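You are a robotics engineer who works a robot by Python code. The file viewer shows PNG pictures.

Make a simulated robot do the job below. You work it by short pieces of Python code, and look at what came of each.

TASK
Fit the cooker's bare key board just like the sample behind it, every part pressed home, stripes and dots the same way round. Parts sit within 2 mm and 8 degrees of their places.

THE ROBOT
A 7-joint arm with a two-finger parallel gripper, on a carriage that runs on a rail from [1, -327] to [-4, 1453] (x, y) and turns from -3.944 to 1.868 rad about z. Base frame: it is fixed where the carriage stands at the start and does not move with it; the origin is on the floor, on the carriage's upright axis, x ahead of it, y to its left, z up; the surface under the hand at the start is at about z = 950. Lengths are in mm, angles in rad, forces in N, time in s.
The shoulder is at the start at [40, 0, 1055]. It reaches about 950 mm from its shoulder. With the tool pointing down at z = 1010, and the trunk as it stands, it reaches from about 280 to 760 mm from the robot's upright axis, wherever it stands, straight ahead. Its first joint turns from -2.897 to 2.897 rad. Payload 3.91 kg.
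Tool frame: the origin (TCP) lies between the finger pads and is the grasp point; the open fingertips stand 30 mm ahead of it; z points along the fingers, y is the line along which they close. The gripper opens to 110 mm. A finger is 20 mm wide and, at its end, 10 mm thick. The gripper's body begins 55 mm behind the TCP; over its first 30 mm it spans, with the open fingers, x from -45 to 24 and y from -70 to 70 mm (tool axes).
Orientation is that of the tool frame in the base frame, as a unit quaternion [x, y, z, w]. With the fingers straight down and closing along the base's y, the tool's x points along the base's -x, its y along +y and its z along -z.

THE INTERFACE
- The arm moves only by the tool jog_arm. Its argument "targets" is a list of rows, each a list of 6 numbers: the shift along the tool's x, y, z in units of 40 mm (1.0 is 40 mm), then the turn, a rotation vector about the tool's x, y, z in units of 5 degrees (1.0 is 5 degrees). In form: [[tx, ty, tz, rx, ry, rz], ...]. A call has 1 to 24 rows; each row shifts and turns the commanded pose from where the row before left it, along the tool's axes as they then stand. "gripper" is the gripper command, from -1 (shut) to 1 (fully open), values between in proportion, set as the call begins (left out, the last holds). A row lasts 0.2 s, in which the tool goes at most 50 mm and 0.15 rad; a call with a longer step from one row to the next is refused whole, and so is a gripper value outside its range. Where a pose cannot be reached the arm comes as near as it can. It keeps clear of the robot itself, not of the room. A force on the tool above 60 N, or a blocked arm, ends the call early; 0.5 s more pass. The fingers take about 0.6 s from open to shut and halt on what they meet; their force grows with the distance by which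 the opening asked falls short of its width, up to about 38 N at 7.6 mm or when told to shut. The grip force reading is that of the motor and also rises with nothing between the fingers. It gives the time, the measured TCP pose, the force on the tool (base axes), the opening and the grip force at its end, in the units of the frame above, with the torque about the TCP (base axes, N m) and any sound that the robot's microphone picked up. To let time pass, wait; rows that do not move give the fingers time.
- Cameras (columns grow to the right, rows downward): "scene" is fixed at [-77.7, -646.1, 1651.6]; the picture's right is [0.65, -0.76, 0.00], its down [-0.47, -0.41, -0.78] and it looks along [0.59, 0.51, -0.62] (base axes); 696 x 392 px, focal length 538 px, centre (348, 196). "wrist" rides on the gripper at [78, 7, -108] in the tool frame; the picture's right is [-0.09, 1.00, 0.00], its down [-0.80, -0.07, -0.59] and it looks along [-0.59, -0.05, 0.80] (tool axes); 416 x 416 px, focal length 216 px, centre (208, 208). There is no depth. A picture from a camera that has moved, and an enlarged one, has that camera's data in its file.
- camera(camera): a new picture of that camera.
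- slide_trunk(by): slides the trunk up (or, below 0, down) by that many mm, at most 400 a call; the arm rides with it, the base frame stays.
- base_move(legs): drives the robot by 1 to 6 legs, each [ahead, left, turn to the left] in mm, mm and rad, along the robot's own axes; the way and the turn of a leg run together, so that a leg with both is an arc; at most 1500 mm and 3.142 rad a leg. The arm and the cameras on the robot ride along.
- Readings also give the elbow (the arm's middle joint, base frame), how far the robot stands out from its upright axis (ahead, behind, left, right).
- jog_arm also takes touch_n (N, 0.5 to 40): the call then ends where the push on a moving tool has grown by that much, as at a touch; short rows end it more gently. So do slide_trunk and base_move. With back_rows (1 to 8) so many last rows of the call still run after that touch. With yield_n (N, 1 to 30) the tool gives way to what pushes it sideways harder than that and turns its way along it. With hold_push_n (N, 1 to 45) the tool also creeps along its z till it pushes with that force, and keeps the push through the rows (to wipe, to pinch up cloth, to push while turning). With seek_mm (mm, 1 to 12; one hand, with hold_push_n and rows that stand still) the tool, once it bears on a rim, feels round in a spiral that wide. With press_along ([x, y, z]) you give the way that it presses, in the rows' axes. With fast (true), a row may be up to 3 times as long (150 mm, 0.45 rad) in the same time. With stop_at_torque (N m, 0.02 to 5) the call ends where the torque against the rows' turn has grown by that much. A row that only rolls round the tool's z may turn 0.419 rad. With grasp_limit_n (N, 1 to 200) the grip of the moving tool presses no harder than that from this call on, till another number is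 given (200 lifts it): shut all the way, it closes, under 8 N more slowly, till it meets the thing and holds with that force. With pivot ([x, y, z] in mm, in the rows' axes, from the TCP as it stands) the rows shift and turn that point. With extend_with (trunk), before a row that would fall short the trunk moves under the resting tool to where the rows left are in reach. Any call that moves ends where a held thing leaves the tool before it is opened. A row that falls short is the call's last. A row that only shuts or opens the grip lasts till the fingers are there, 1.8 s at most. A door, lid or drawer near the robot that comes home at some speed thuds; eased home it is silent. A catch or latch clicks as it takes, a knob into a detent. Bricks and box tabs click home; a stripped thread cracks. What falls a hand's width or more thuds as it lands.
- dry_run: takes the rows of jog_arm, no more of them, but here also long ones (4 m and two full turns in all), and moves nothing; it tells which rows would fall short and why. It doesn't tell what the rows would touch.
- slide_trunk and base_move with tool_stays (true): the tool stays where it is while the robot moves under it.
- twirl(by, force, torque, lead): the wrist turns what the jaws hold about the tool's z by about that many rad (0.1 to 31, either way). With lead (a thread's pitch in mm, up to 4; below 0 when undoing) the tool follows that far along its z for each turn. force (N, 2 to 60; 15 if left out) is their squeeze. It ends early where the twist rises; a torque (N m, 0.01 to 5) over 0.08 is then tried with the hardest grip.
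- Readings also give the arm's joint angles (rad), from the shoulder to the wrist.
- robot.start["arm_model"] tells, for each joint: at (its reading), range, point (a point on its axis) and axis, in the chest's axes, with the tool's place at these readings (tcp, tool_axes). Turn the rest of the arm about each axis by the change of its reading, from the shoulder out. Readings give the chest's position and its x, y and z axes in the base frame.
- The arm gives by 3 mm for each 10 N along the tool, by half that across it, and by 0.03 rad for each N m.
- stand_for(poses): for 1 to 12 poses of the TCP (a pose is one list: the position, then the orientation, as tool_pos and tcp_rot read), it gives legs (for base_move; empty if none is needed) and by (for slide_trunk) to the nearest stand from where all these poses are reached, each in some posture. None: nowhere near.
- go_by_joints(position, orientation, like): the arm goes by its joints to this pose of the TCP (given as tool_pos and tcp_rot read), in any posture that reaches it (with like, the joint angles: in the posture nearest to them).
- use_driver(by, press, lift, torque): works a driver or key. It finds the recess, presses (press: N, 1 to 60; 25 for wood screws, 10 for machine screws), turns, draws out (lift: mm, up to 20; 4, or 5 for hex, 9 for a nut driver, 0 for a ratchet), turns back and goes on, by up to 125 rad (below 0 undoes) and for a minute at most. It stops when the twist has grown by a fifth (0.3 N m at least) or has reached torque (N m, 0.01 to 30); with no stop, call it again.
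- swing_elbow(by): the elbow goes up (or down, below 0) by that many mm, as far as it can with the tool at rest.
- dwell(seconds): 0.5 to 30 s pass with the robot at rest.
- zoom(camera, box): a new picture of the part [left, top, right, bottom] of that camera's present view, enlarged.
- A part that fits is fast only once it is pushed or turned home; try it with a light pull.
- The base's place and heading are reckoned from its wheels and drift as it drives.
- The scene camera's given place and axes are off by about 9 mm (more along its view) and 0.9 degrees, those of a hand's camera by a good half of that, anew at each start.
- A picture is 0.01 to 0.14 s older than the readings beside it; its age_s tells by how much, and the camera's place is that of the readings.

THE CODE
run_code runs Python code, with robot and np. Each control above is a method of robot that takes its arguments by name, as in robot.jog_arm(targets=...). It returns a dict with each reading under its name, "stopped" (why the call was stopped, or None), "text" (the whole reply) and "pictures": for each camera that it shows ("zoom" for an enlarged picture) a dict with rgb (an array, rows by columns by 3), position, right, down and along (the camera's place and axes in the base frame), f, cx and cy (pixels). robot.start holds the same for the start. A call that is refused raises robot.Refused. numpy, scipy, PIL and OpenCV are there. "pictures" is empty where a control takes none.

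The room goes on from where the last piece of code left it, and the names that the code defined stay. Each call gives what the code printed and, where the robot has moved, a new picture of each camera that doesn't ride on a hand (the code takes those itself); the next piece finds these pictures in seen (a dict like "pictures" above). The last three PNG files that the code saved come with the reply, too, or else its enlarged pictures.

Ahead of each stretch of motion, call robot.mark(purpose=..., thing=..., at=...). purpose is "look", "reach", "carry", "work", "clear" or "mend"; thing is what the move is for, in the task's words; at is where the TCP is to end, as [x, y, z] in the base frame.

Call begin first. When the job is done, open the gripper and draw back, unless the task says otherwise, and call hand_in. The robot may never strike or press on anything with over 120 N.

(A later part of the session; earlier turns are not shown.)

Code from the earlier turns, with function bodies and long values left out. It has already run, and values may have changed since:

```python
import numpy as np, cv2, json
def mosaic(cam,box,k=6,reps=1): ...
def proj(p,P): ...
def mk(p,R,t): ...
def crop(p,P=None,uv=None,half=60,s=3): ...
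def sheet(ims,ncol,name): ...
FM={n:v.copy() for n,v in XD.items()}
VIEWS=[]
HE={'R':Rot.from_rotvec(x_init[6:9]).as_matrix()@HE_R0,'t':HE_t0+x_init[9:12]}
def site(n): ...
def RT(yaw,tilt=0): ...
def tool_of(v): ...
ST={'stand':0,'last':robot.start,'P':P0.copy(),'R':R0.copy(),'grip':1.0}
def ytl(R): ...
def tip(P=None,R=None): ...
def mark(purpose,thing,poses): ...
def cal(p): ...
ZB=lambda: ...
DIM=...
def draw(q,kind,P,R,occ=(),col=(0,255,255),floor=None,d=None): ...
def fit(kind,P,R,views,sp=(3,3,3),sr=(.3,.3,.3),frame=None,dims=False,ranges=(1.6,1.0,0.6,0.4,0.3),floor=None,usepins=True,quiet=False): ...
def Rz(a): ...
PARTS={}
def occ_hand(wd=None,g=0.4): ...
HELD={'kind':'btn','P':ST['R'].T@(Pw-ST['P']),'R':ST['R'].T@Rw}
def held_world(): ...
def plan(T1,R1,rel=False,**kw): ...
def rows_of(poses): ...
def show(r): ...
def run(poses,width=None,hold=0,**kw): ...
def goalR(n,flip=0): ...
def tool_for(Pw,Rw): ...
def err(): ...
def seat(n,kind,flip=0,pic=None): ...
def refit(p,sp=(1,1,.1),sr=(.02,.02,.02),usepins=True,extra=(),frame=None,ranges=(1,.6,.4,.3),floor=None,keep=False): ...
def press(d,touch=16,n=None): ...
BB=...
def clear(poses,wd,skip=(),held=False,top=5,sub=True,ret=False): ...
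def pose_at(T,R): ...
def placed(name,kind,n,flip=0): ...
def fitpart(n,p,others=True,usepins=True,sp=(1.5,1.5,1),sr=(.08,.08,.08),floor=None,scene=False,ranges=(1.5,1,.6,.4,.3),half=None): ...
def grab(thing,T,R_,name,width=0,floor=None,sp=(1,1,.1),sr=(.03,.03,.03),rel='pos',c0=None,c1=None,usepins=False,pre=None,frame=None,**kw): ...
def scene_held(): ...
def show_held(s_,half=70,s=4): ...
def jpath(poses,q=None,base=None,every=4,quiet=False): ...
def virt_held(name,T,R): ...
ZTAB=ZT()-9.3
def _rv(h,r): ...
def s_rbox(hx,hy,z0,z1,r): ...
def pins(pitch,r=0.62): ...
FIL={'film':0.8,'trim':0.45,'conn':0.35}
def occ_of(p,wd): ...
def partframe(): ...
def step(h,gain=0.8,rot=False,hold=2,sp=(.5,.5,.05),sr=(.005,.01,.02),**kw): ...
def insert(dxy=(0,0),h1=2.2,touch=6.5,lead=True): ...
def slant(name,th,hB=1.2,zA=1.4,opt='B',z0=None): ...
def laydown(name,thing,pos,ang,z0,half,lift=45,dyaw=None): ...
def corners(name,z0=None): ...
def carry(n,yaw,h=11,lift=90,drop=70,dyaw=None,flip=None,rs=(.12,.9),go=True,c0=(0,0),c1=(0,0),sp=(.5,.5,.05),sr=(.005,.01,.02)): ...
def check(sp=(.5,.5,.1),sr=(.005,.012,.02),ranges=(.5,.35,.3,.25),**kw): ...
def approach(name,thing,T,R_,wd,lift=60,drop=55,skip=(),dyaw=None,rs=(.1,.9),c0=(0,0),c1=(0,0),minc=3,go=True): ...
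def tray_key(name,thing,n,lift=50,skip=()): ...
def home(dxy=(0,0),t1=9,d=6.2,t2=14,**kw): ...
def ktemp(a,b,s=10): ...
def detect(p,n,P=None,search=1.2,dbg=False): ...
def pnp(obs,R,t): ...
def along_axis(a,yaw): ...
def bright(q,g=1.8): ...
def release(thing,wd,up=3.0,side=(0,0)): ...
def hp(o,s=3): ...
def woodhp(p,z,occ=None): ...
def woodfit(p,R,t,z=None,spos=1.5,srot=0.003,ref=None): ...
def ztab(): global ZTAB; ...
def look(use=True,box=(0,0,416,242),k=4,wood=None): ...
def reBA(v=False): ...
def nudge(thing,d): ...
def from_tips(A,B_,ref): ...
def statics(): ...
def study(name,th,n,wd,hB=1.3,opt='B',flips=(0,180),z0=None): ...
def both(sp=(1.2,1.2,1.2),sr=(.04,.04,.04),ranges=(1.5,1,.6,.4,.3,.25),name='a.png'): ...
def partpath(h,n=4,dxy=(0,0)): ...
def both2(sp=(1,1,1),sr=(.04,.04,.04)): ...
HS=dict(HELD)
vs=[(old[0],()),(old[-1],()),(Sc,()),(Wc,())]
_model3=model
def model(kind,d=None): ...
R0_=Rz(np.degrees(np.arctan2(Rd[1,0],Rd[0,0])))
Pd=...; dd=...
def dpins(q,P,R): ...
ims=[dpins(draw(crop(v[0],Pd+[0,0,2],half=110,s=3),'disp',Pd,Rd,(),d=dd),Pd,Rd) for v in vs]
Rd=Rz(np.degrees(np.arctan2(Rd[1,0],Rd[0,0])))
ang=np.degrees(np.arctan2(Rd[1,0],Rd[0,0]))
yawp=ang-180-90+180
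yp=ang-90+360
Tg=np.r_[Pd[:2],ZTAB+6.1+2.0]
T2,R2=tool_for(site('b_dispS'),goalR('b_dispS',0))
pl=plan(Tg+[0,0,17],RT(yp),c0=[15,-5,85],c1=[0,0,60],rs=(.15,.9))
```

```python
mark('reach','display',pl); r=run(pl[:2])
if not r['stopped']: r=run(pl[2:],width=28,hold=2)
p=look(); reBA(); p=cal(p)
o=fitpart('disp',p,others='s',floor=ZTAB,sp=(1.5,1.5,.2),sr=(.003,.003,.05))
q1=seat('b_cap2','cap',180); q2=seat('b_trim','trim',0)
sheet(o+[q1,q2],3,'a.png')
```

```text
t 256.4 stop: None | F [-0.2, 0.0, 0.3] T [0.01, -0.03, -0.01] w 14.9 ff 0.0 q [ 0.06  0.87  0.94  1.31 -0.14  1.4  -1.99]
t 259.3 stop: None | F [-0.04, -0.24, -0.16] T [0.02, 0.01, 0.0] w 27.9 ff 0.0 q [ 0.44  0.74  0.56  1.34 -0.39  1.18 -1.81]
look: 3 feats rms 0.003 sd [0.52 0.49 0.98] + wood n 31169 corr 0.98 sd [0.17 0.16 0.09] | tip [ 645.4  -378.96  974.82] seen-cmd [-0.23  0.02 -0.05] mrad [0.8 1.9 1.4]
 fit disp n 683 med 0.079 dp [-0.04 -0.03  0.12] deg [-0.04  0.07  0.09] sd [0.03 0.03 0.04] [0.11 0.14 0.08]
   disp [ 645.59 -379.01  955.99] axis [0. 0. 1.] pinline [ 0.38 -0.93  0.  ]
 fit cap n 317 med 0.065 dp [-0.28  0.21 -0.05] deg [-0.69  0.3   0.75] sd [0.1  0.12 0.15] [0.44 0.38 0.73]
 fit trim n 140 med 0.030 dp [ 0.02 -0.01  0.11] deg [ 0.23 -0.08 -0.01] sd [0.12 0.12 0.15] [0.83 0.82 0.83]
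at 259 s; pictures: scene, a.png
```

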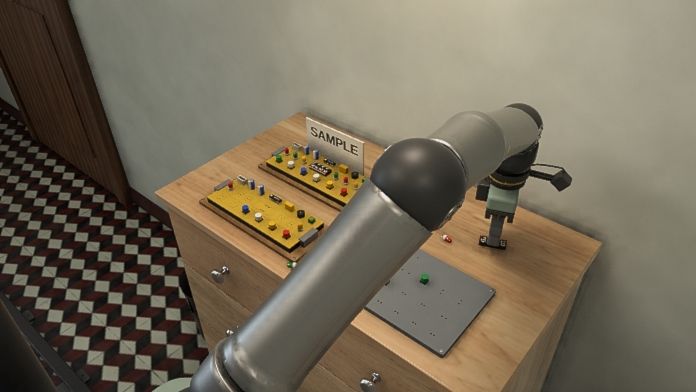

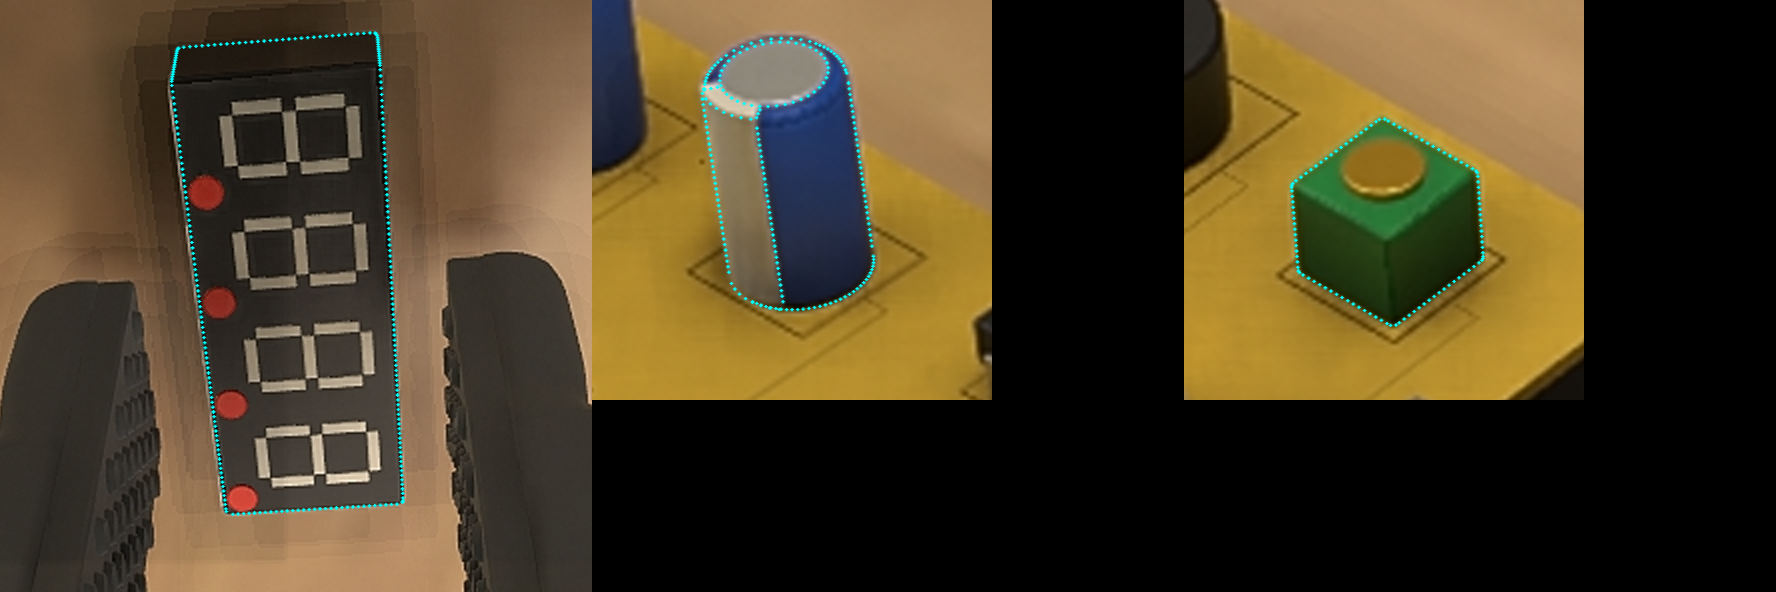

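```python
def closeup(reps=1):
    c=proj(dict(position=HE['t'],right=HE['R'][:,0],down=HE['R'][:,1],along=HE['R'][:,2],f=216.04,cx=208,cy=208),HELD['P']+HELD['R']@[0,0,5]); hw=52 if HELD['kind']=='disp' else 34
    p=mosaic('wrist',[c[0]-hw,c[1]-hw,c[0]+hw,c[1]+hw],reps=reps); return mk(p,ST['R']@HE['R'],ST['P']+ST['R']@HE['t'])
P_,Rd=PARTS['disp'][1:3]; yp=np.degrees(np.arctan2(Rd[1,0],Rd[0,0]))+270
q=grab('display',np.r_[P_[:2],P_[2]+2.2],RT(yp),'disp',floor=ZTAB,sp=(1,1,.15),sr=(.02,.02,.03),pre=25)
s_=scene_held(); q=refit(closeup(),sp=(1,1,.3),sr=(.02,.02,.03),frame=partframe(),extra=[s_],ranges=(1,.6,.4,.3,.25),keep=True); print(HELD['P'],HELD['R'].round(3))
sheet([q,dpins(show_held(s_,half=110,s=3),*held_world())],2,'a.png')
```

```text
clear: tips-table 8.5@2, fing-table 35.5@2 of 3
t 260.4 stop: None | F [0.3, -1.3, -0.8] T [0.0, -0.01, 0.0] w 24.8 ff 0.1 q [ 0.43  0.75  0.55  1.35 -0.4   1.15 -1.8 ]
t 261.3 stop: None | F [0.04, -0.26, -0.02] T [-0.02, -0.05, -0.01] w 18.7 ff 37.2 q [ 0.43  0.75  0.55  1.35 -0.4   1.15 -1.8 ]
look: 0 feats + wood n 28299 corr 0.98 sd [0.17 0.17 0.09] | tip [ 645.69 -378.86  958.21] seen-cmd [-0.08  0.17 -0.02] mrad [ 0.8  2.1 -0.3]
 fit disp n 206 med 0.061 dp [0.14 0.03 0.05] deg [ 0.24  0.22 -0.17] sd [0.08 0.09 0.14] [0.34 0.52 0.12]
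 held at [ 0.13  0.01 32.17] axis [ 0. -0. -1.] pinline [1. 0. 0.]
 fit disp n 439 med 0.053 dp [-0.13  0.04 -0.13] deg [ 0.03  0.31 -0.27] sd [0.05 0.06 0.03] [0.1  0.14 0.35]
[-0.01  0.05 32.3 ] [[-0.    1.   -0.  ]
 [ 1.    0.   -0.01]
 [-0.01 -0.   -1.  ]]
at 261 s; pictures: scene, a.png
```

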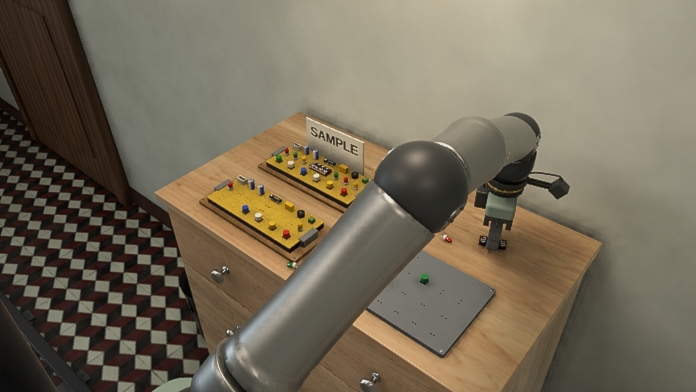

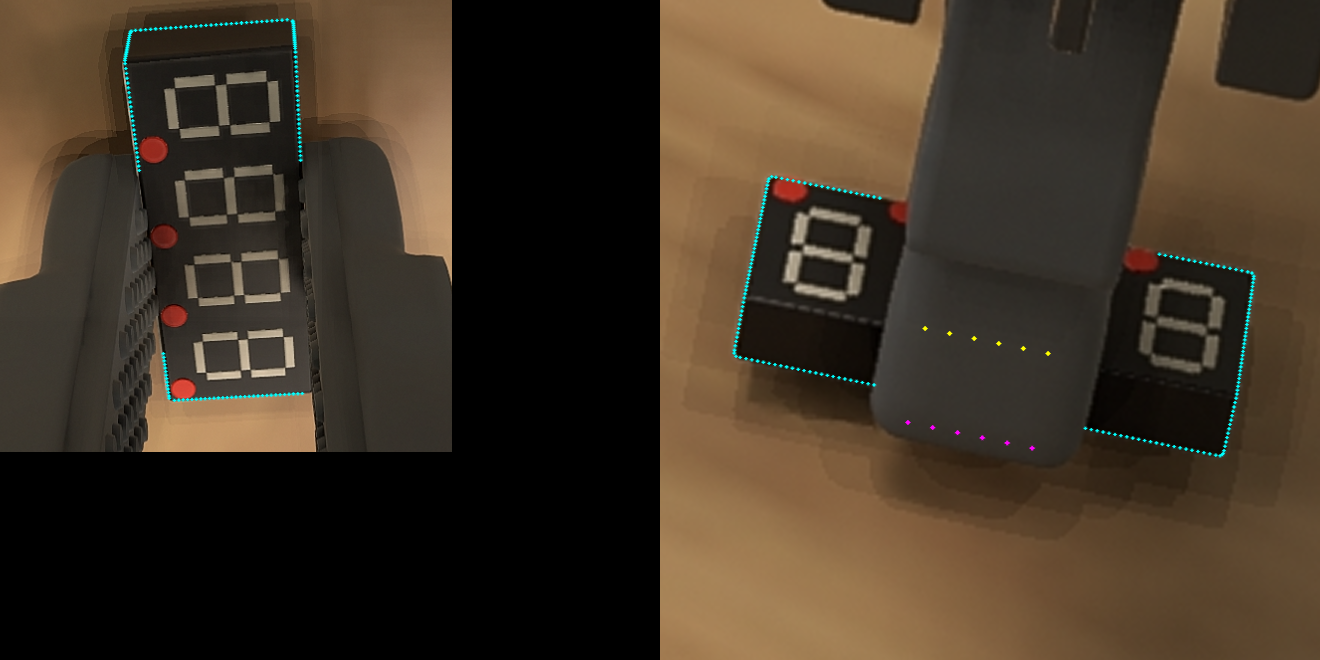

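```python
q=carry('b_dispS',-90,h=11,lift=90,drop=75,dyaw=-202,flip=0,sp=(.3,.3,.05),sr=(.005,.005,.01))
if q:
    s_=scene_held(); sheet([q,dpins(show_held(s_,half=110,s=3),*held_world())],2,'a.png')
```

```text
to [433.    13.68 987.02] [-89.7  -0.1  -0.4]
  clear: tips-board 2.1@0, tips-ic 3.4@0, tips-btnB 3.8@0, tips-btnW1 3.8@0 of 1
   rows 30, least margin 0.80 at j7 row 29, max err 0.0, joint travel 4.1
  path: [('part-board', np.float64(5.0), 28.0), ('tips-btnB', np.float64(6.7), 28.0), ('tips-btnW1', np.float64(6.8), 28.0), ('tips-ic', np.float64(8.9), 28.0), ('tips-board', np.float64(13.2), 28.0)]
t 268.2 stop: None | F [-0.21, 0.11, -0.21] T [-0.02, 0.04, 0.0] w 18.7 ff 38.0 q [-0.63  0.43  0.09  1.72 -0.04  1.01  2.3 ]
look: 44 feats rms 0.029 sd [0.22 0.06 0.05] | tip [432.52  13.83 986.7 ] seen-cmd [-0.48  0.14 -0.32] mrad [-4.7  3.9  1.5]
 fit disp n 205 med 0.040 dp [ 0.02 -0.06  0.01] deg [ 0.   -0.07  0.22] sd [0.1  0.06 0.05] [0.11 0.18 0.41]
  pin tips - holes [-0.6   0.11  4.7 ] base h 10.70 tilt/yaw deg [-0.33  0.44  0.09]
at 268 s; pictures: scene, a.png
```

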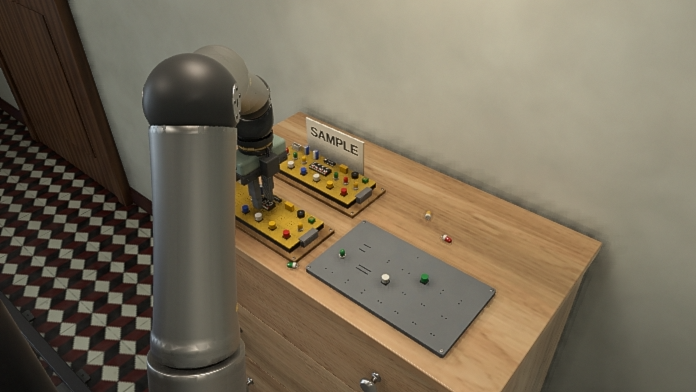

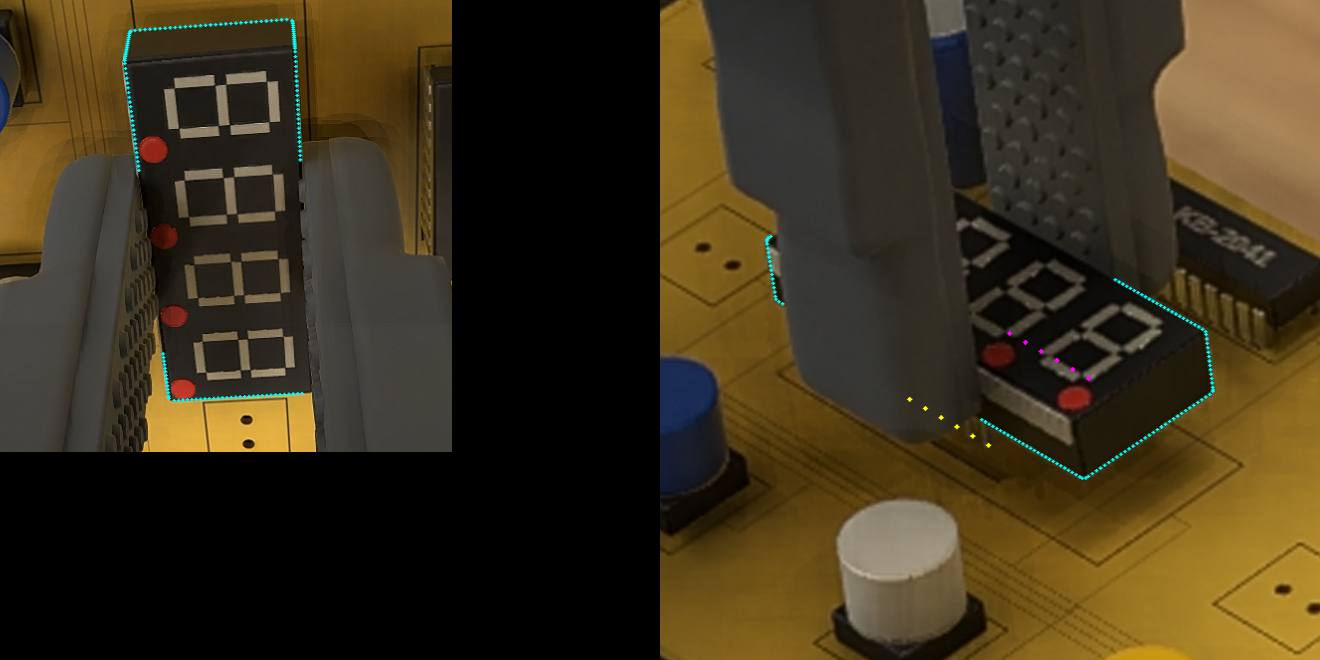

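```python
q=step(7.1,sp=(.3,.3,.05),sr=(.005,.005,.01))
s_=scene_held(); q=refit(closeup(),sp=(.4,.4,.2),sr=(.005,.005,.01),frame=partframe(),extra=[s_],ranges=(.6,.4,.3,.25)); err()
sheet([q,dpins(show_held(s_,half=80,s=4),*held_world())],2,'a.png')
```

```text
t 268.9 stop: None | F [-1.33, -0.07, 0.97] T [-0.02, 0.04, -0.03] w 18.7 ff 37.8 q [-0.63  0.44  0.09  1.72 -0.04  1.    2.3 ]
look: 44 feats rms 0.028 sd [0.22 0.06 0.05] | tip [433.07  13.72 983.6 ] seen-cmd [-0.32  0.1   0.24] mrad [-3.5  6.3  2.7]
 fit disp n 205 med 0.042 dp [ 0.02 -0.04  0.01] deg [ 0.01 -0.06  0.21] sd [0.1  0.06 0.05] [0.11 0.18 0.41]
  pin tips - holes [-0.06  0.01  1.6 ] base h 7.60 tilt/yaw deg [-0.32  0.61  0.18]
 fit disp n 291 med 0.048 dp [ 0.02 -0.06  0.02] deg [-0.   -0.04  0.27] sd [0.08 0.06 0.05] [0.1  0.2  0.37]
  pin tips - holes [-0.08  0.02  1.6 ] base h 7.60 tilt/yaw deg [-0.3   0.68  0.17]
at 269 s; pictures: scene, a.png
```

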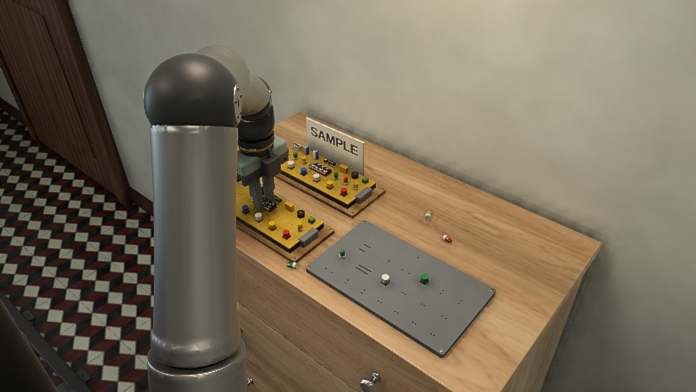

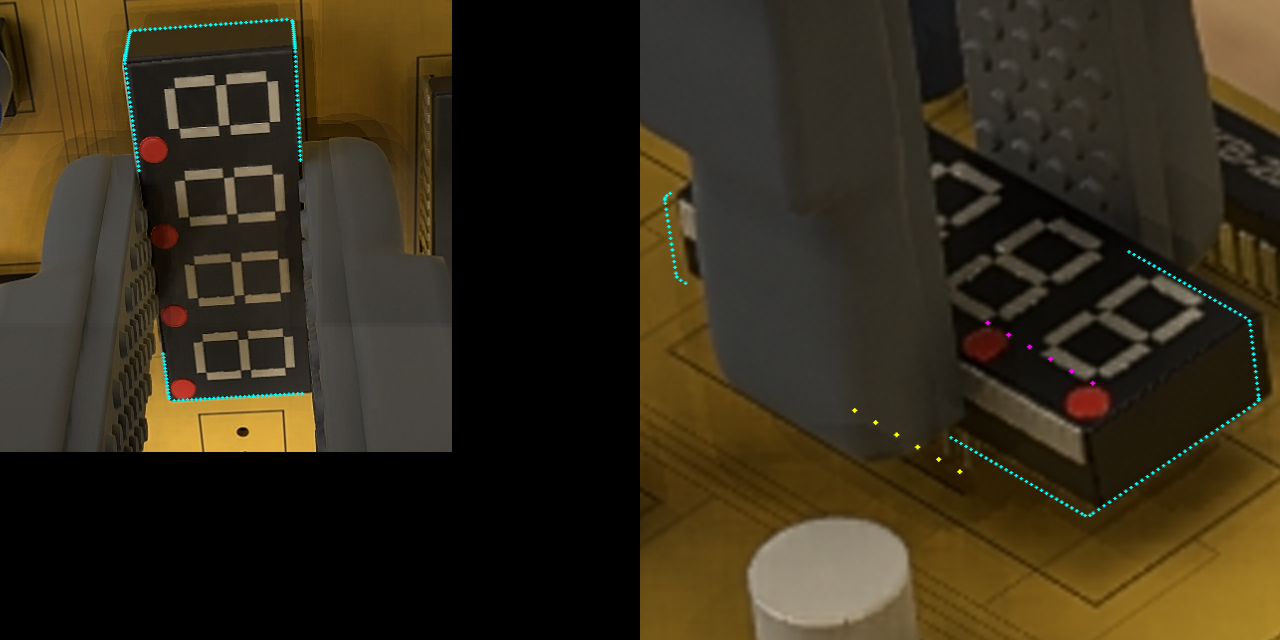

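```python
p=look(use=False); s_=scene_held(); q=refit(closeup(),sp=(.3,.3,.05),sr=(.005,.005,.01),frame=partframe(),ranges=(.6,.4,.3,.25)); err()
Pw,Rw=held_world()
P1,R1,_=fit('disp',Pw,Rw,[(s_,occ_hand())],sp=(2,2,.2),sr=(.005,.005,.02),ranges=(2,1.5,1,.6,.4,.3))
qs=dpins(draw(crop(s_,Pw+Rw[:,2]*2,half=100,s=4),'disp',P1,R1,occ_hand()),P1,R1)
for k_ in FM:
    if k_.startswith('b_'):
        u,v=proj(qs,FM[k_]); 
        if 0<u<800 and 0<v<800: cv2.circle(qs['rgb'],(int((u-.5)*16),int((v-.5)*16)),30,(255,0,0),-1,cv2.LINE_AA,4)
sheet([qs,dpins(show_held(s_,half=100,s=4),*held_world())],2,'a.png')
```

```text
look: 44 feats rms 0.028 sd [0.22 0.06 0.05] | tip [433.07  13.72 983.6 ] seen-cmd [-0.25  0.08  0.19] mrad [-2.8  5.1  2.1]
 fit disp n 205 med 0.042 dp [ 0.02 -0.04  0.01] deg [ 0.   -0.06  0.22] sd [0.1  0.06 0.05] [0.11 0.18 0.41]
  pin tips - holes [-0.06  0.01  1.6 ] base h 7.60 tilt/yaw deg [-0.32  0.62  0.17]
 fit disp n 132 med 0.050 dp [ 1.27 -0.01 -0.01] deg [-0.01  0.09 -0.02] sd [0.22 0.23 0.2 ] [0.27 0.26 0.47]
at 269 s; pictures: a.png
```

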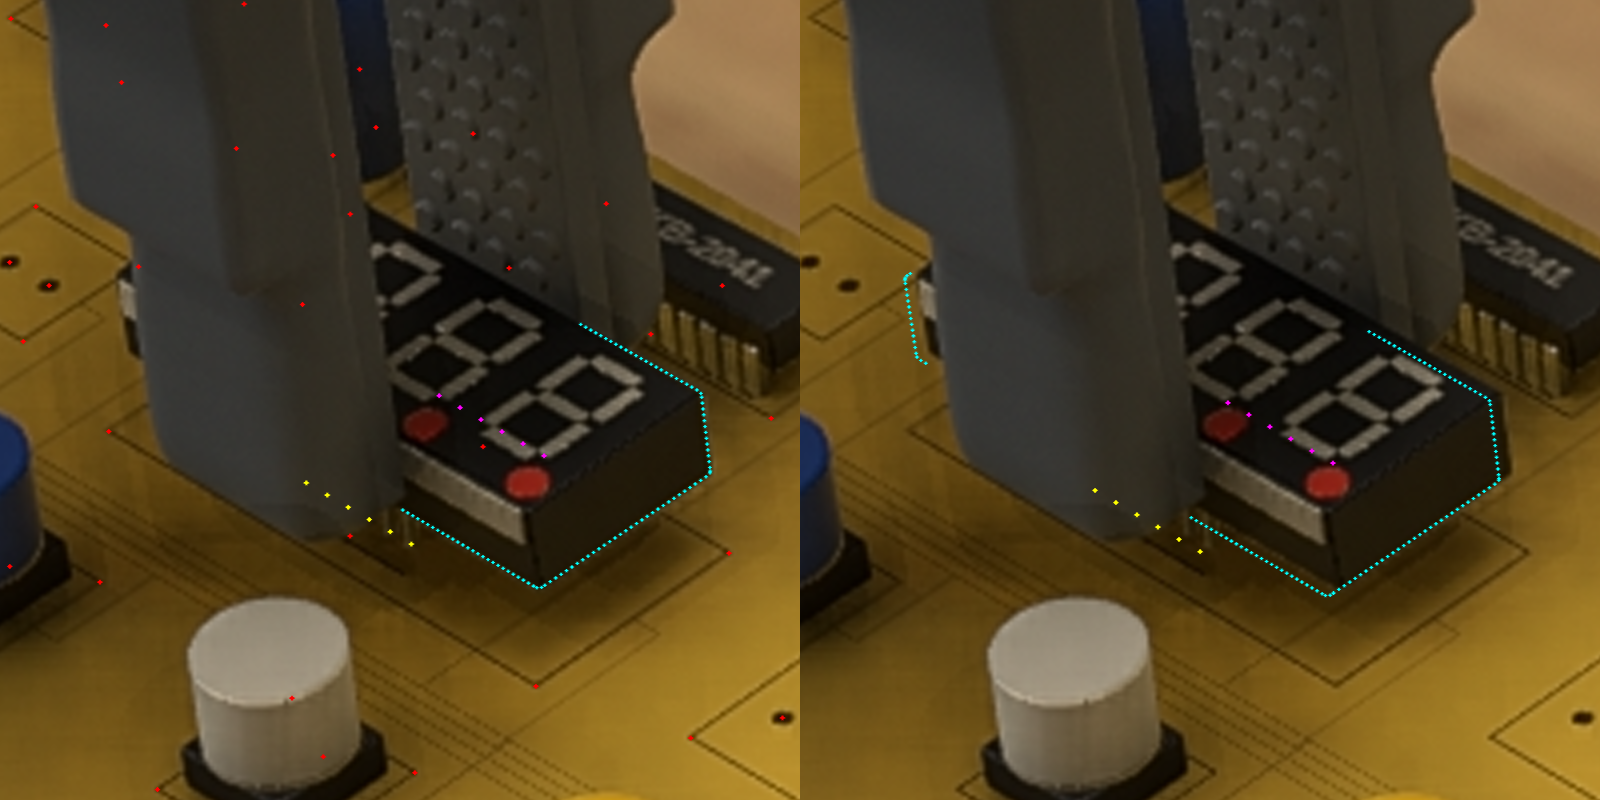

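```python
q=crop(p,site('b_dispS')+[0,10,0],half=330,s=2)
obs=VIEWS[-1]['obs']
for k_ in FM:
    if k_.startswith('b_'):
        u,v=proj(q,FM[k_])
        if 0<u<1320 and 0<v<1320: cv2.circle(q['rgb'],(int((u-.5)*16),int((v-.5)*16)),30,(255,0,0) if k_ in obs else (0,255,255),-1,cv2.LINE_AA,4)
sheet([q],1,'a.png'); print(list(obs))
```

```text
['b_led4a', 'b_led4b', 'b_led3a', 'b_led3b', 'b_btn1a', 'b_btn1b', 'b_btn2a', 'b_btn2b', 'b_led2a', 'b_led2b', 'b_btn1KS0', 'b_btn1KS1', 'b_btn1KS2', 'b_btn1KS3', 'b_btn2KS0', 'b_btn2KS1', 'b_btn2KS2', 'b_btn2KS3', 'b_led1KS1', 'b_led1KS3', 'b_led2KS0', 'b_led2KS1', 'b_led2KS2', 'b_led2KS3', 'b_led3KS0', 'b_led3KS1', 'b_led3KS2', 'b_led3KS3', 'b_led4KS0', 'b_led4KS1', 'b_led4KS2', 'b_led4KS3', 'b_led5KS0', 'b_led5KS2', 'b_dispKS0', 'b_dispKS2', 'b_connKS3', 'b_cap1KS2', 'b_cap1KS3', 'b_cap2KS0', 'b_cap2KS2', 'b_cap2KS3', 'b_icKS0', 'b_icKS2']
at 269 s; pictures: a.png
```

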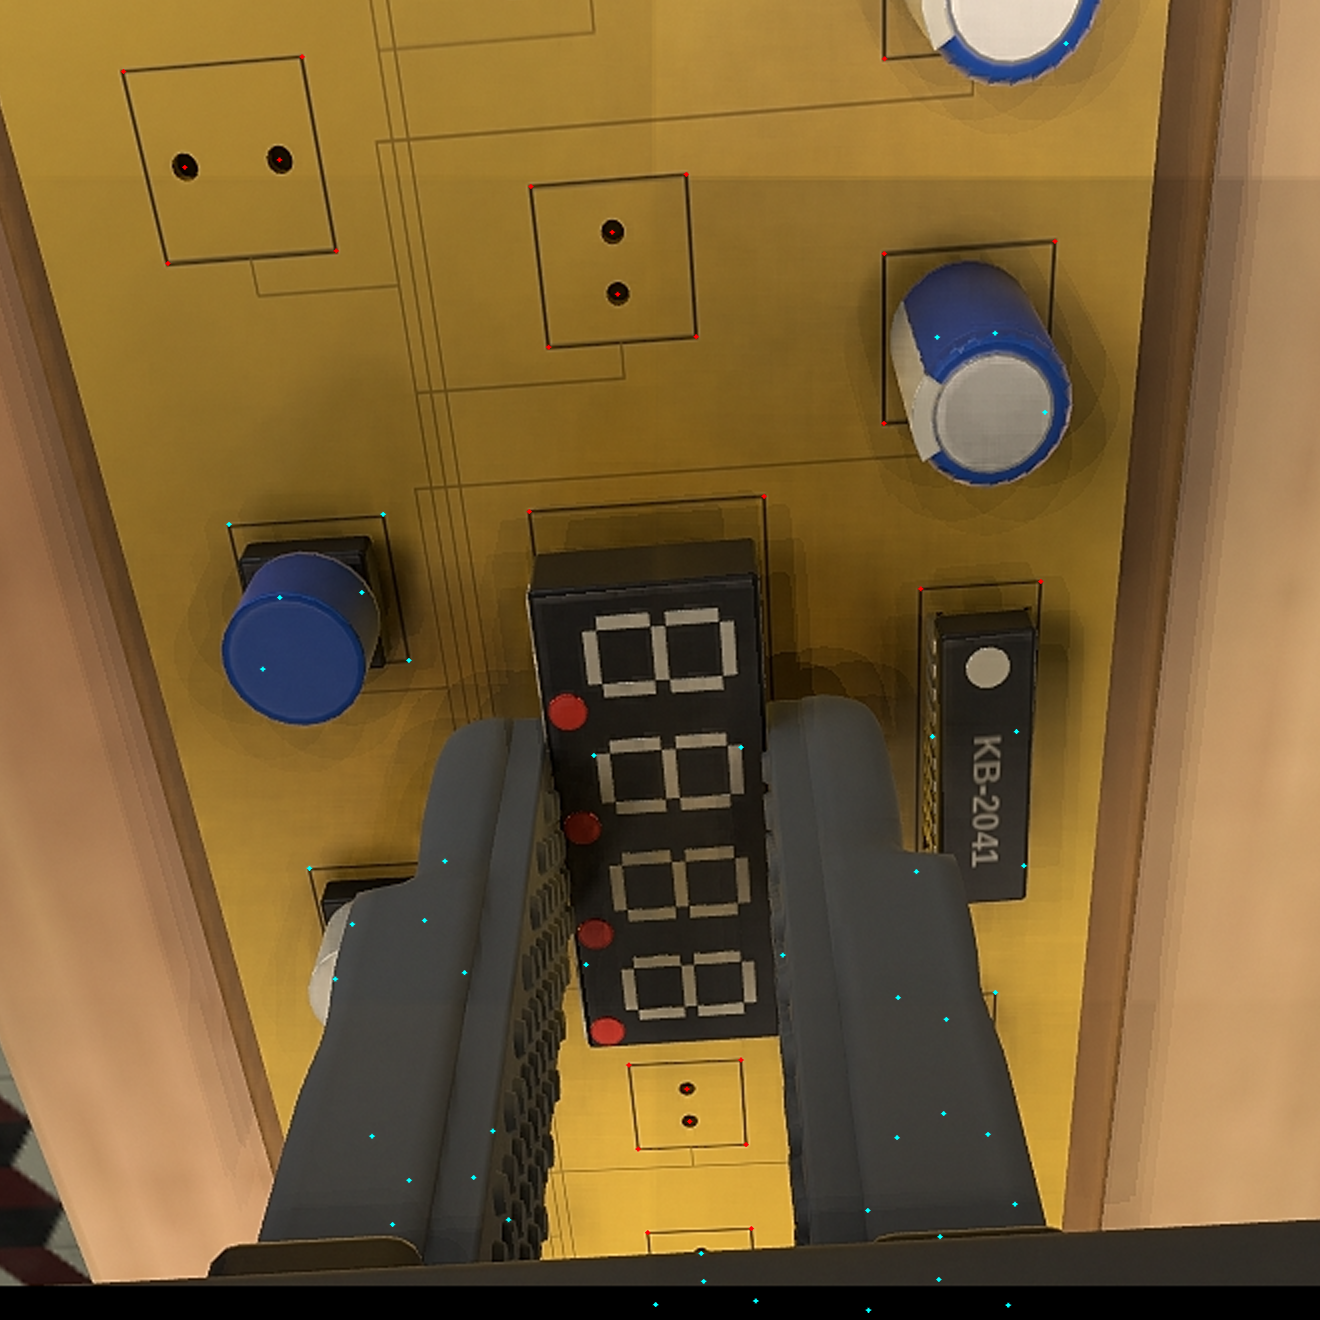

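```python
for v in VIEWS[-4:]:
    Pt,Rt=tool_of(v); print('read tip',tip(v['P'],v['Rt']),'seen',tip(Pt,Rt),'diff',tip(Pt,Rt)-tip(v['P'],v['Rt']))
for c_ in ('scene','wrist'):
    r_=robot.camera(camera=c_); print(c_,{k:v for k,v in r_['pictures'][c_].items() if k not in('rgb',)}, r_['text'][:300])
print(ST['last']['text'])
```

```text
read tip [ 645.35 -378.07  957.6 ] seen [ 645.69 -378.86  958.21] diff [ 0.34 -0.8   0.61]
read tip [432.7  14.3 987. ] seen [432.52  13.83 986.7 ] diff [-0.18 -0.48 -0.3 ]
read tip [432.86  14.04 984.8 ] seen [433.07  13.72 983.6 ] diff [ 0.21 -0.32 -1.21]
read tip [432.86  14.04 984.8 ] seen [433.07  13.72 983.6 ] diff [ 0.21 -0.32 -1.21]
scene {'position': array([ -77.7, -646.1, 1651.6]), 'right': array([ 0.65, -0.76,  0.  ]), 'down': array([-0.47, -0.41, -0.78]), 'along': array([ 0.59,  0.51, -0.62]), 'f': 538.5, 'cx': 348.0, 'cy': 196.0, 'age_s': 0.107} taken
wrist {'position': array([ 440.7,   93. , 1122. ]), 'right': array([ 1.  , -0.08, -0.01]), 'down': array([-0.06, -0.8 ,  0.6 ]), 'along': array([-0.06, -0.6 , -0.8 ]), 'f': 216.0, 'cx': 208.0, 'cy': 208.0, 'age_s': 0.041} taken
clock: 268.9
tool_pos: [433.2, 14.3, 1014.8]
tcp_rot: [0.705, 0.709, -0.007, -0.001]
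ft_force: [-1.4, 0.0, -0.6]
mean force: [-1.33, -0.07, 0.97]
torque: [-0.02, 0.04, -0.03]
gripper_width: 18.7
finger_force: 37.8
joint angles: [-0.632, 0.436, 0.091, 1.717, -0.044, 1.002, 2.299]
elbow: [197.1, -200.3, 1383.0]
joints allow a turn about the tool's z of: [1.571, -6.109]
trunk travel left (down, up): [-501.0, 89.0]
robot x, y, heading: [-2.0, -317.4, -0.001]
stands out: [492.0, 209.0, 1980.0, 221.0]
chest position: [1.3, -315.6, 1055.7]
chest axes: [[1.0, -0.0019, 0.0002], [0.0019, 1.0, 0.0], [-0.0002, 0.0, 1.0]]
at 269 s; pictures: none, as the robot has not moved
```

```python
r=robot.dwell(seconds=0.6); ST['last']=r; show(r)
p=look(use=False); s_=scene_held(); q=refit(closeup(),sp=(.3,.3,.05),sr=(.005,.005,.01),frame=partframe(),ranges=(.6,.4,.3,.25)); err()
Pw,Rw=held_world()
P1,R1,_=fit('disp',Pw,Rw,[(s_,occ_hand())],sp=(2,2,.2),sr=(.005,.005,.02),ranges=(2,1.5,1,.6,.4,.3))
sheet([q,dpins(show_held(s_,half=100,s=4),*held_world())],2,'a.png')
```

```text
t 269.5 stop: None | F [-1.25, 0.26, 0.54] T [-0.02, 0.07, 0.03] w 18.7 ff 38.2 q [-0.63  0.44  0.09  1.72 -0.04  1.    2.3 ]
look: 42 feats rms 0.029 sd [0.22 0.06 0.05] | tip [433.19  13.84 982.94] seen-cmd [-0.13  0.19 -0.47] mrad [-2.7  3.4  1.6]
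 fit disp n 205 med 0.041 dp [ 0.03 -0.06  0.01] deg [ 0.01 -0.06  0.22] sd [0.1  0.07 0.05] [0.11 0.18 0.42]
  pin tips - holes [0.06 0.12 0.94] base h 6.94 tilt/yaw deg [-0.31  0.53  0.14]
 fit disp n 157 med 0.059 dp [ 0.05  0.09 -0.02] deg [-0.09  0.08  0.02] sd [0.17 0.22 0.2 ] [0.24 0.25 0.19]
at 270 s; pictures: scene, a.png
```

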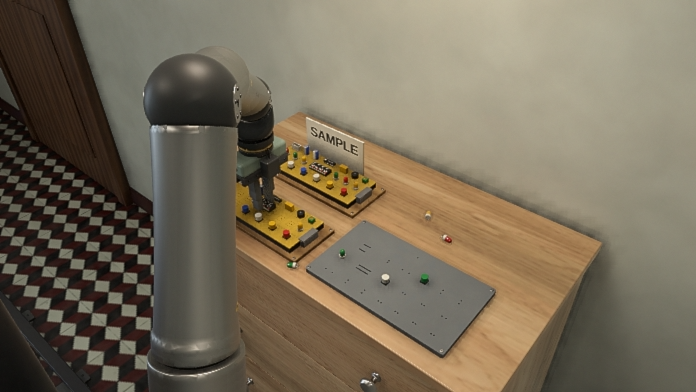

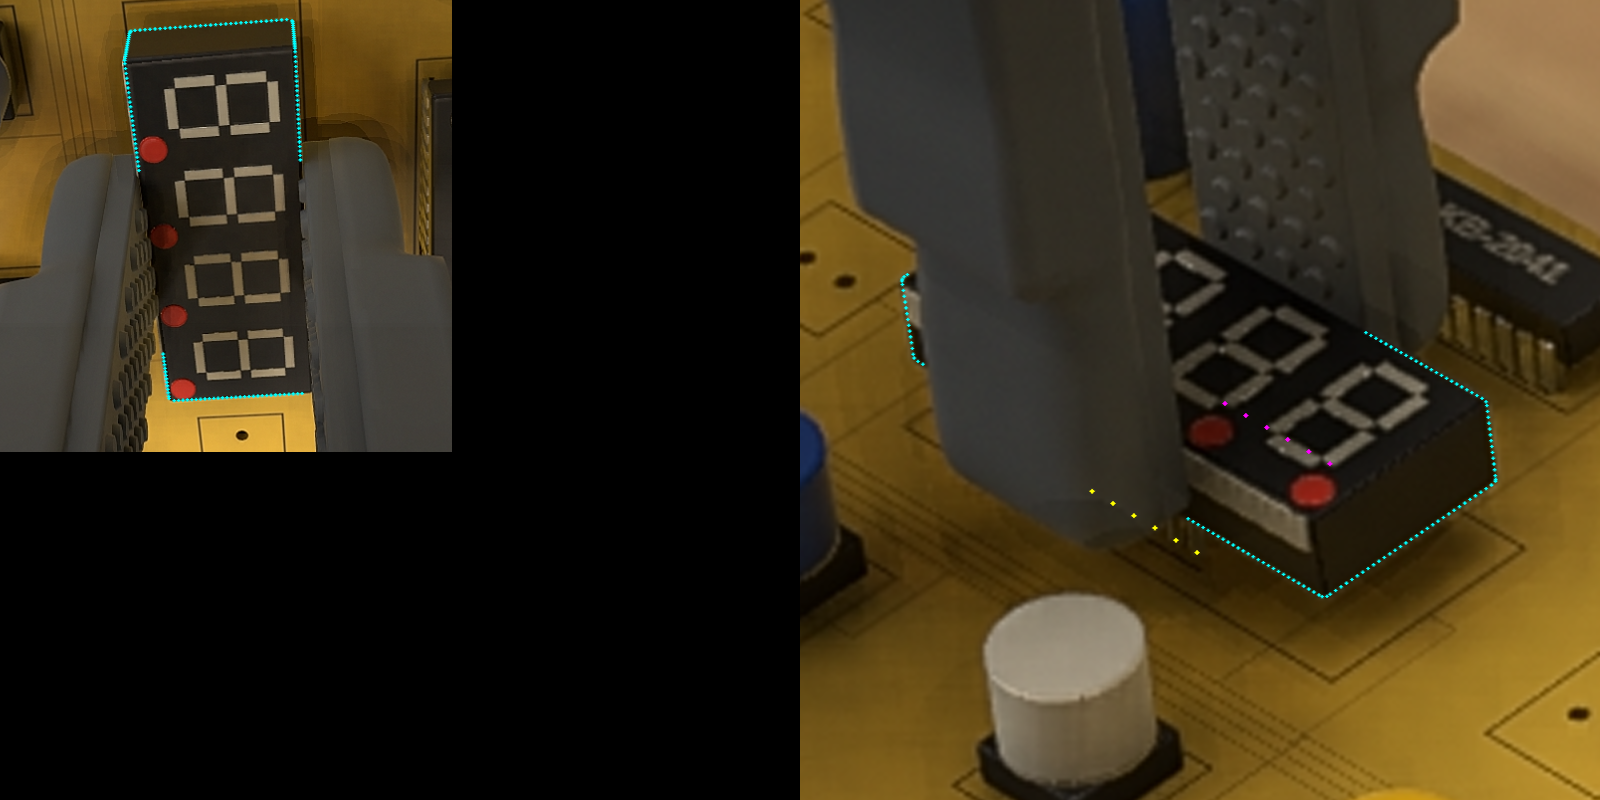

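```python
r=insert(dxy=(0.0,0.05),h1=2.2,touch=10,lead=False)
p=look(use=False); s_=scene_held(); q=refit(closeup(),sp=(.3,.3,.3),sr=(.01,.01,.01),frame=partframe(),ranges=(.6,.4,.3,.25)); err()
sheet([q,dpins(show_held(s_,half=100,s=4),*held_world())],2,'a.png')
```

```text
t 270.9 stop: None | F [-3.2, -0.9, 3.6] T [-0.06, 0.07, -0.01] w 18.7 ff 38.0 q [-0.63  0.44  0.09  1.72 -0.04  1.    2.3 ]
look: 42 feats rms 0.031 sd [0.22 0.06 0.05] | tip [433.21  13.42 980.78] seen-cmd [-0.06 -0.15  2.12] mrad [-2.8  6.4  1.5]
 fit disp n 206 med 0.039 dp [ 0.16 -0.07  0.09] deg [0.05 0.06 0.24] sd [0.21 0.07 0.12] [0.11 0.28 0.41]
  pin tips - holes [ 0.04 -0.21 -1.08] base h 4.92 tilt/yaw deg [-0.19  0.72  0.18]
at 271 s; pictures: scene, a.png
```

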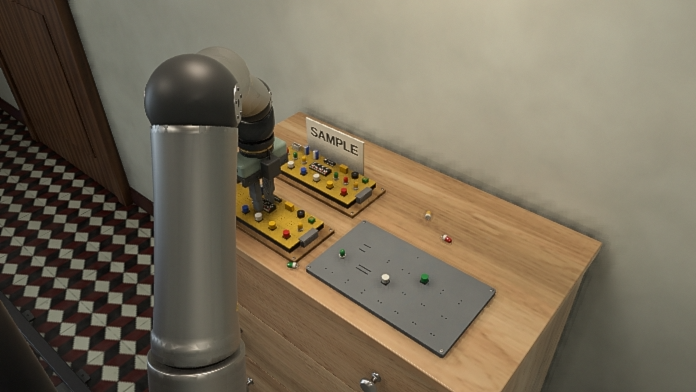

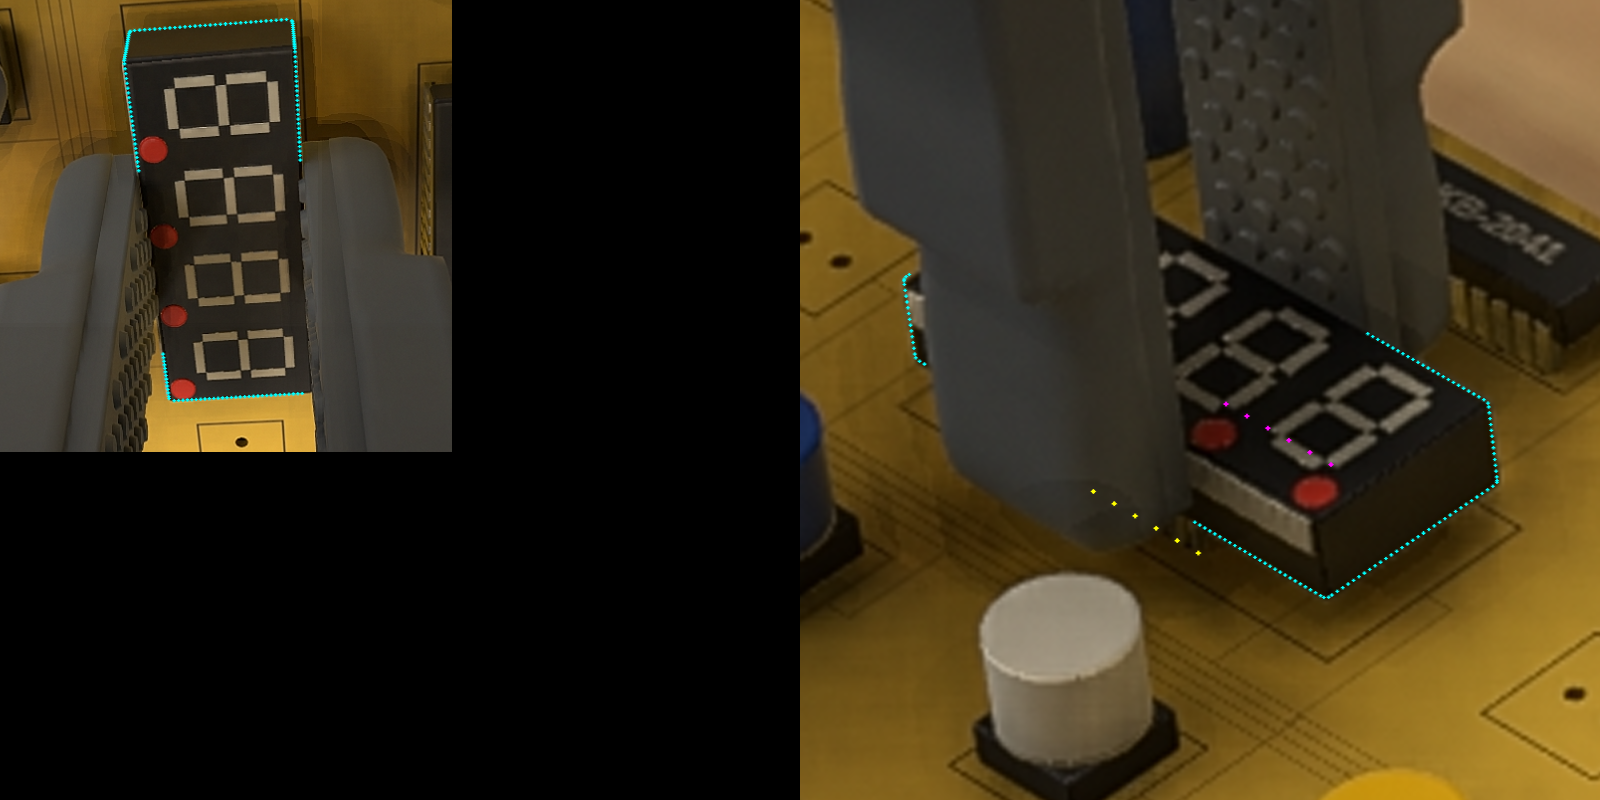

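```python
r=press(7.5,touch=15)
p=look(use=False); s_=scene_held(); q=refit(closeup(),sp=(.3,.3,.8),sr=(.01,.01,.01),frame=partframe(),extra=[s_],ranges=(1,.6,.4,.3,.25)); err(); print(HELD['P'])
sheet([q,dpins(show_held(s_,half=100,s=4),*held_world())],2,'a.png')
```

```text
t 272.7 stop: None | F [-5.21, -0.27, 11.12] T [0.05, 0.13, 0.01] w 18.7 ff 37.5 q [-0.63  0.45  0.09  1.72 -0.04  0.98  2.3 ]
   > heard: snap
look: 38 feats rms 0.030 sd [0.21 0.06 0.05] | tip [433.15  13.87 976.15] seen-cmd [-0.11  0.3   4.99] mrad [-0.1  3.7  1.8]
 fit disp n 363 med 0.036 dp [ 0.03 -0.07  0.01] deg [ 0.03 -0.04  0.24] sd [0.07 0.04 0.05] [0.08 0.22 0.32]
  pin tips - holes [-0.    0.18 -5.84] base h 0.16 tilt/yaw deg [-0.14  0.57  0.18]
[ 0.   -0.03 32.27]
at 273 s; pictures: scene, a.png
```

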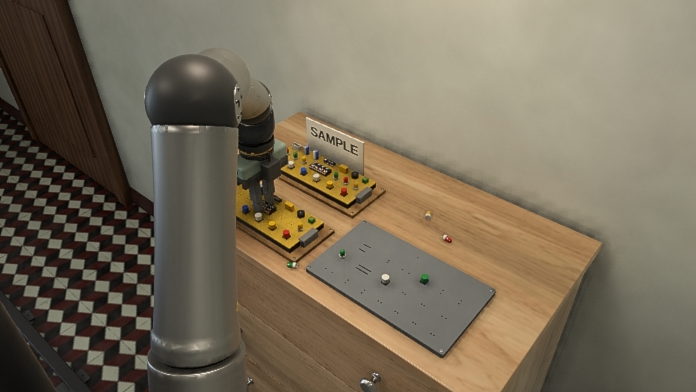

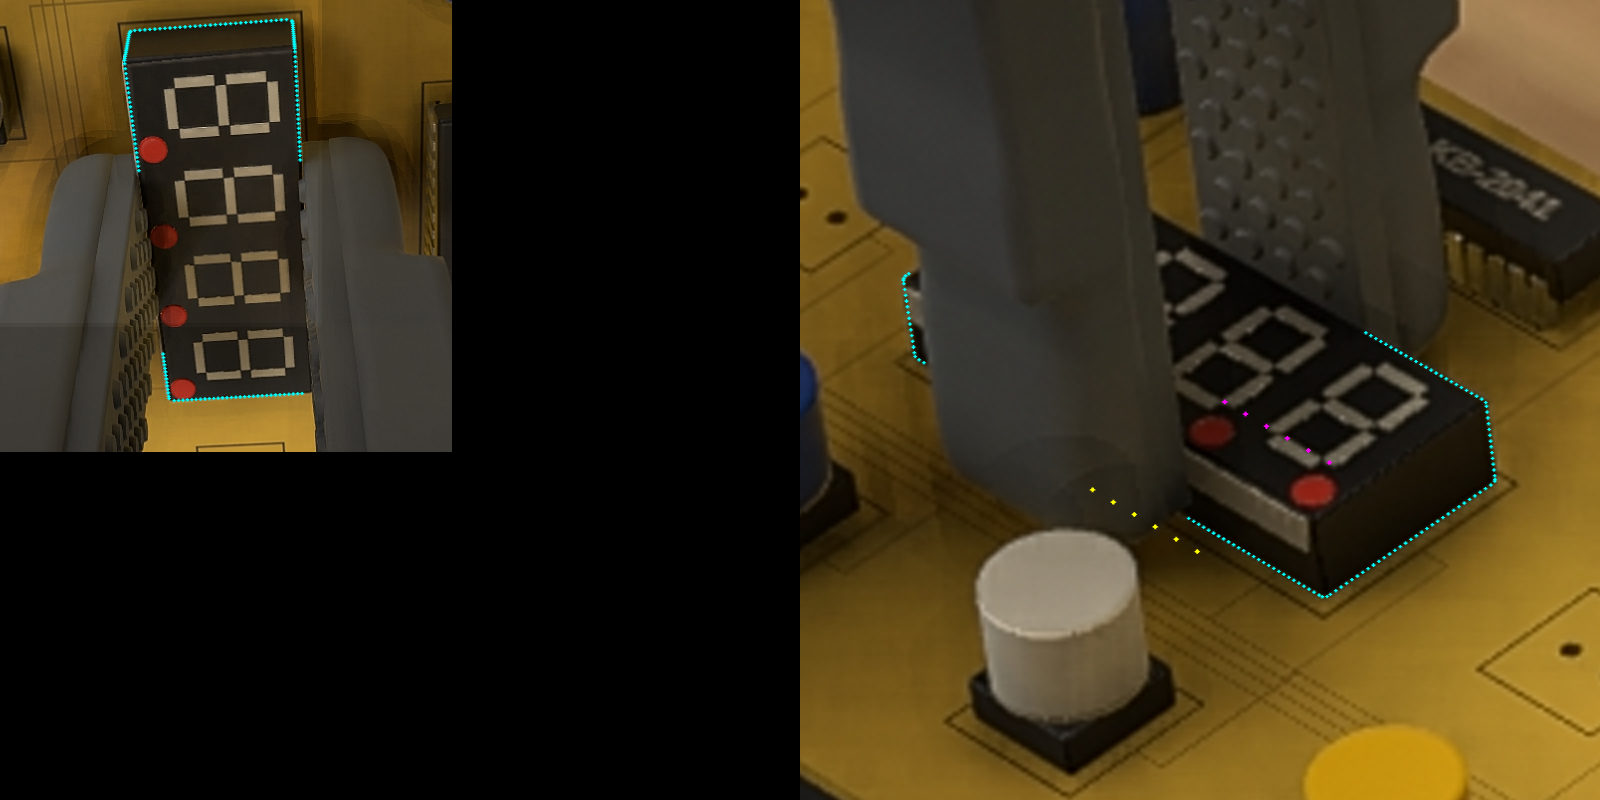

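```python
placed('disp','disp','b_dispS',0); HS=dict(HELD)
for th in (52,56,60):
    study('ledR1',th,'b_led5',15,hB=1.4)
for th in (12,15,20,25):
    study('ledY1',th,'b_led3',15,hB=1.5,opt='A')
HELD.clear(); HELD.update(HS)
```

```text
ledR1 52 pick [-92.  57.  -0.]  clear: tips-table 1.4@0, fing-table 13.6@0, body-table 17.7@0 of 1
    place flip 0 [-173.  -38.    0.]  clear: tips-board 1.4@0, tips-buzz 1.8@0, tips-ledY2 3.7@0, tips-film 4.1@0 of 1
    place flip 180 [  7. -38.   0.]  clear: tips-btnY 0.3@0, tips-board 1.4@0, tips-btnR 3.1@0, tips-ledY2 3.2@0 of 1
ledR1 56 pick [-92.  61.   0.]  clear: tips-table 1.4@0, body-table 11.3@0, fing-table 11.9@0 of 1
    place flip 0 [-173.  -34.    0.]  clear: tips-board 1.4@0, tips-buzz 2.2@0, tips-ledY2 3.7@0, tips-film 4.9@0 of 1
    place flip 180 [  7. -34.   0.]  clear: tips-btnY 0.9@0, tips-board 1.4@0, tips-ledY2 3.2@0, tips-btnR 3.8@0 of 1
ledR1 60 pick [-92.  65.   0.]  clear: tips-table 1.4@0, body-table 4.9@0, fing-table 10.2@0 of 1
    place flip 0 [-173.  -30.    0.]  clear: tips-board 1.4@0, tips-buzz 2.3@0, tips-ledY2 3.7@0, tips-film 5.7@0 of 1
    place flip 180 [  7. -30.   0.]  clear: tips-board 1.4@0, tips-btnY 1.6@0, tips-ledY2 3.2@0, tips-btnR 4.5@0 of 1
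ledY1 12 pick [-156.  -15.    0.]  clear: tips-table 1.4@0, cam-wall 13.2@0, fing-table 26.6@0 of 1
    place flip 0 [-4. 78. -0.]  clear: wrist-smid -10.9@0, body-sboard -9.0@0, body-sfront -7.9@0, wrist-sbackL -6.6@0 of 1
    place flip 180 [176.  78.  -0.]  clear: fing-btnB 1.2@0, tips-board 1.5@0, fing-board 4.2@0, tips-disp 4.6@0 of 1
ledY1 15 pick [-156.  -18.   -0.]  clear: tips-table 1.4@0, cam-wall 7.5@0, fing-table 26.1@0 of 1
    place flip 0 [-4. 75.  0.]  clear: body-sfront -8.0@0, wrist-smid -6.0@0, fing-capT -5.5@0, tips-capL -4.4@0 of 1
    place flip 180 [176.  75.   0.]  clear: fing-btnB 1.3@0, tips-board 1.5@0, tips-disp 4.6@0, fing-board 5.6@0 of 1
ledY1 20 pick [-156.  -23.    0.]  clear: cam-wall -1.5@0, tips-table 1.4@0, wrist-wall 12.4@0 of 1
    place flip 0 [-4. 70. -0.]  clear: fing-capT -5.5@0, tips-capL -4.4@0, fing-capL -4.4@0, wrist-sign -4.4@0 of 1
    place flip 180 [176.  70.  -0.]  clear: fing-btnB 1.4@0, tips-board 1.5@0, tips-disp 4.7@0, tips-btnB 6.0@0 of 1
ledY1 25 pick [-156.  -28.    0.]  clear: cam-wall -9.3@0, wrist-wall -4.2@0, tips-table 1.4@0 of 1
    place flip 0 [-4. 65.  0.]  clear: fing-capT -5.0@0, fing-capL -4.4@0, tips-capL -4.4@0, wrist-sign -3.8@0 of 1
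    place flip 180 [176.  65.   0.]  clear: tips-board 1.5@0, fing-btnB 1.5@0, tips-disp 4.8@0, tips-btnB 6.0@0 of 1
at 273 s; pictures: none, as the robot has not moved
```

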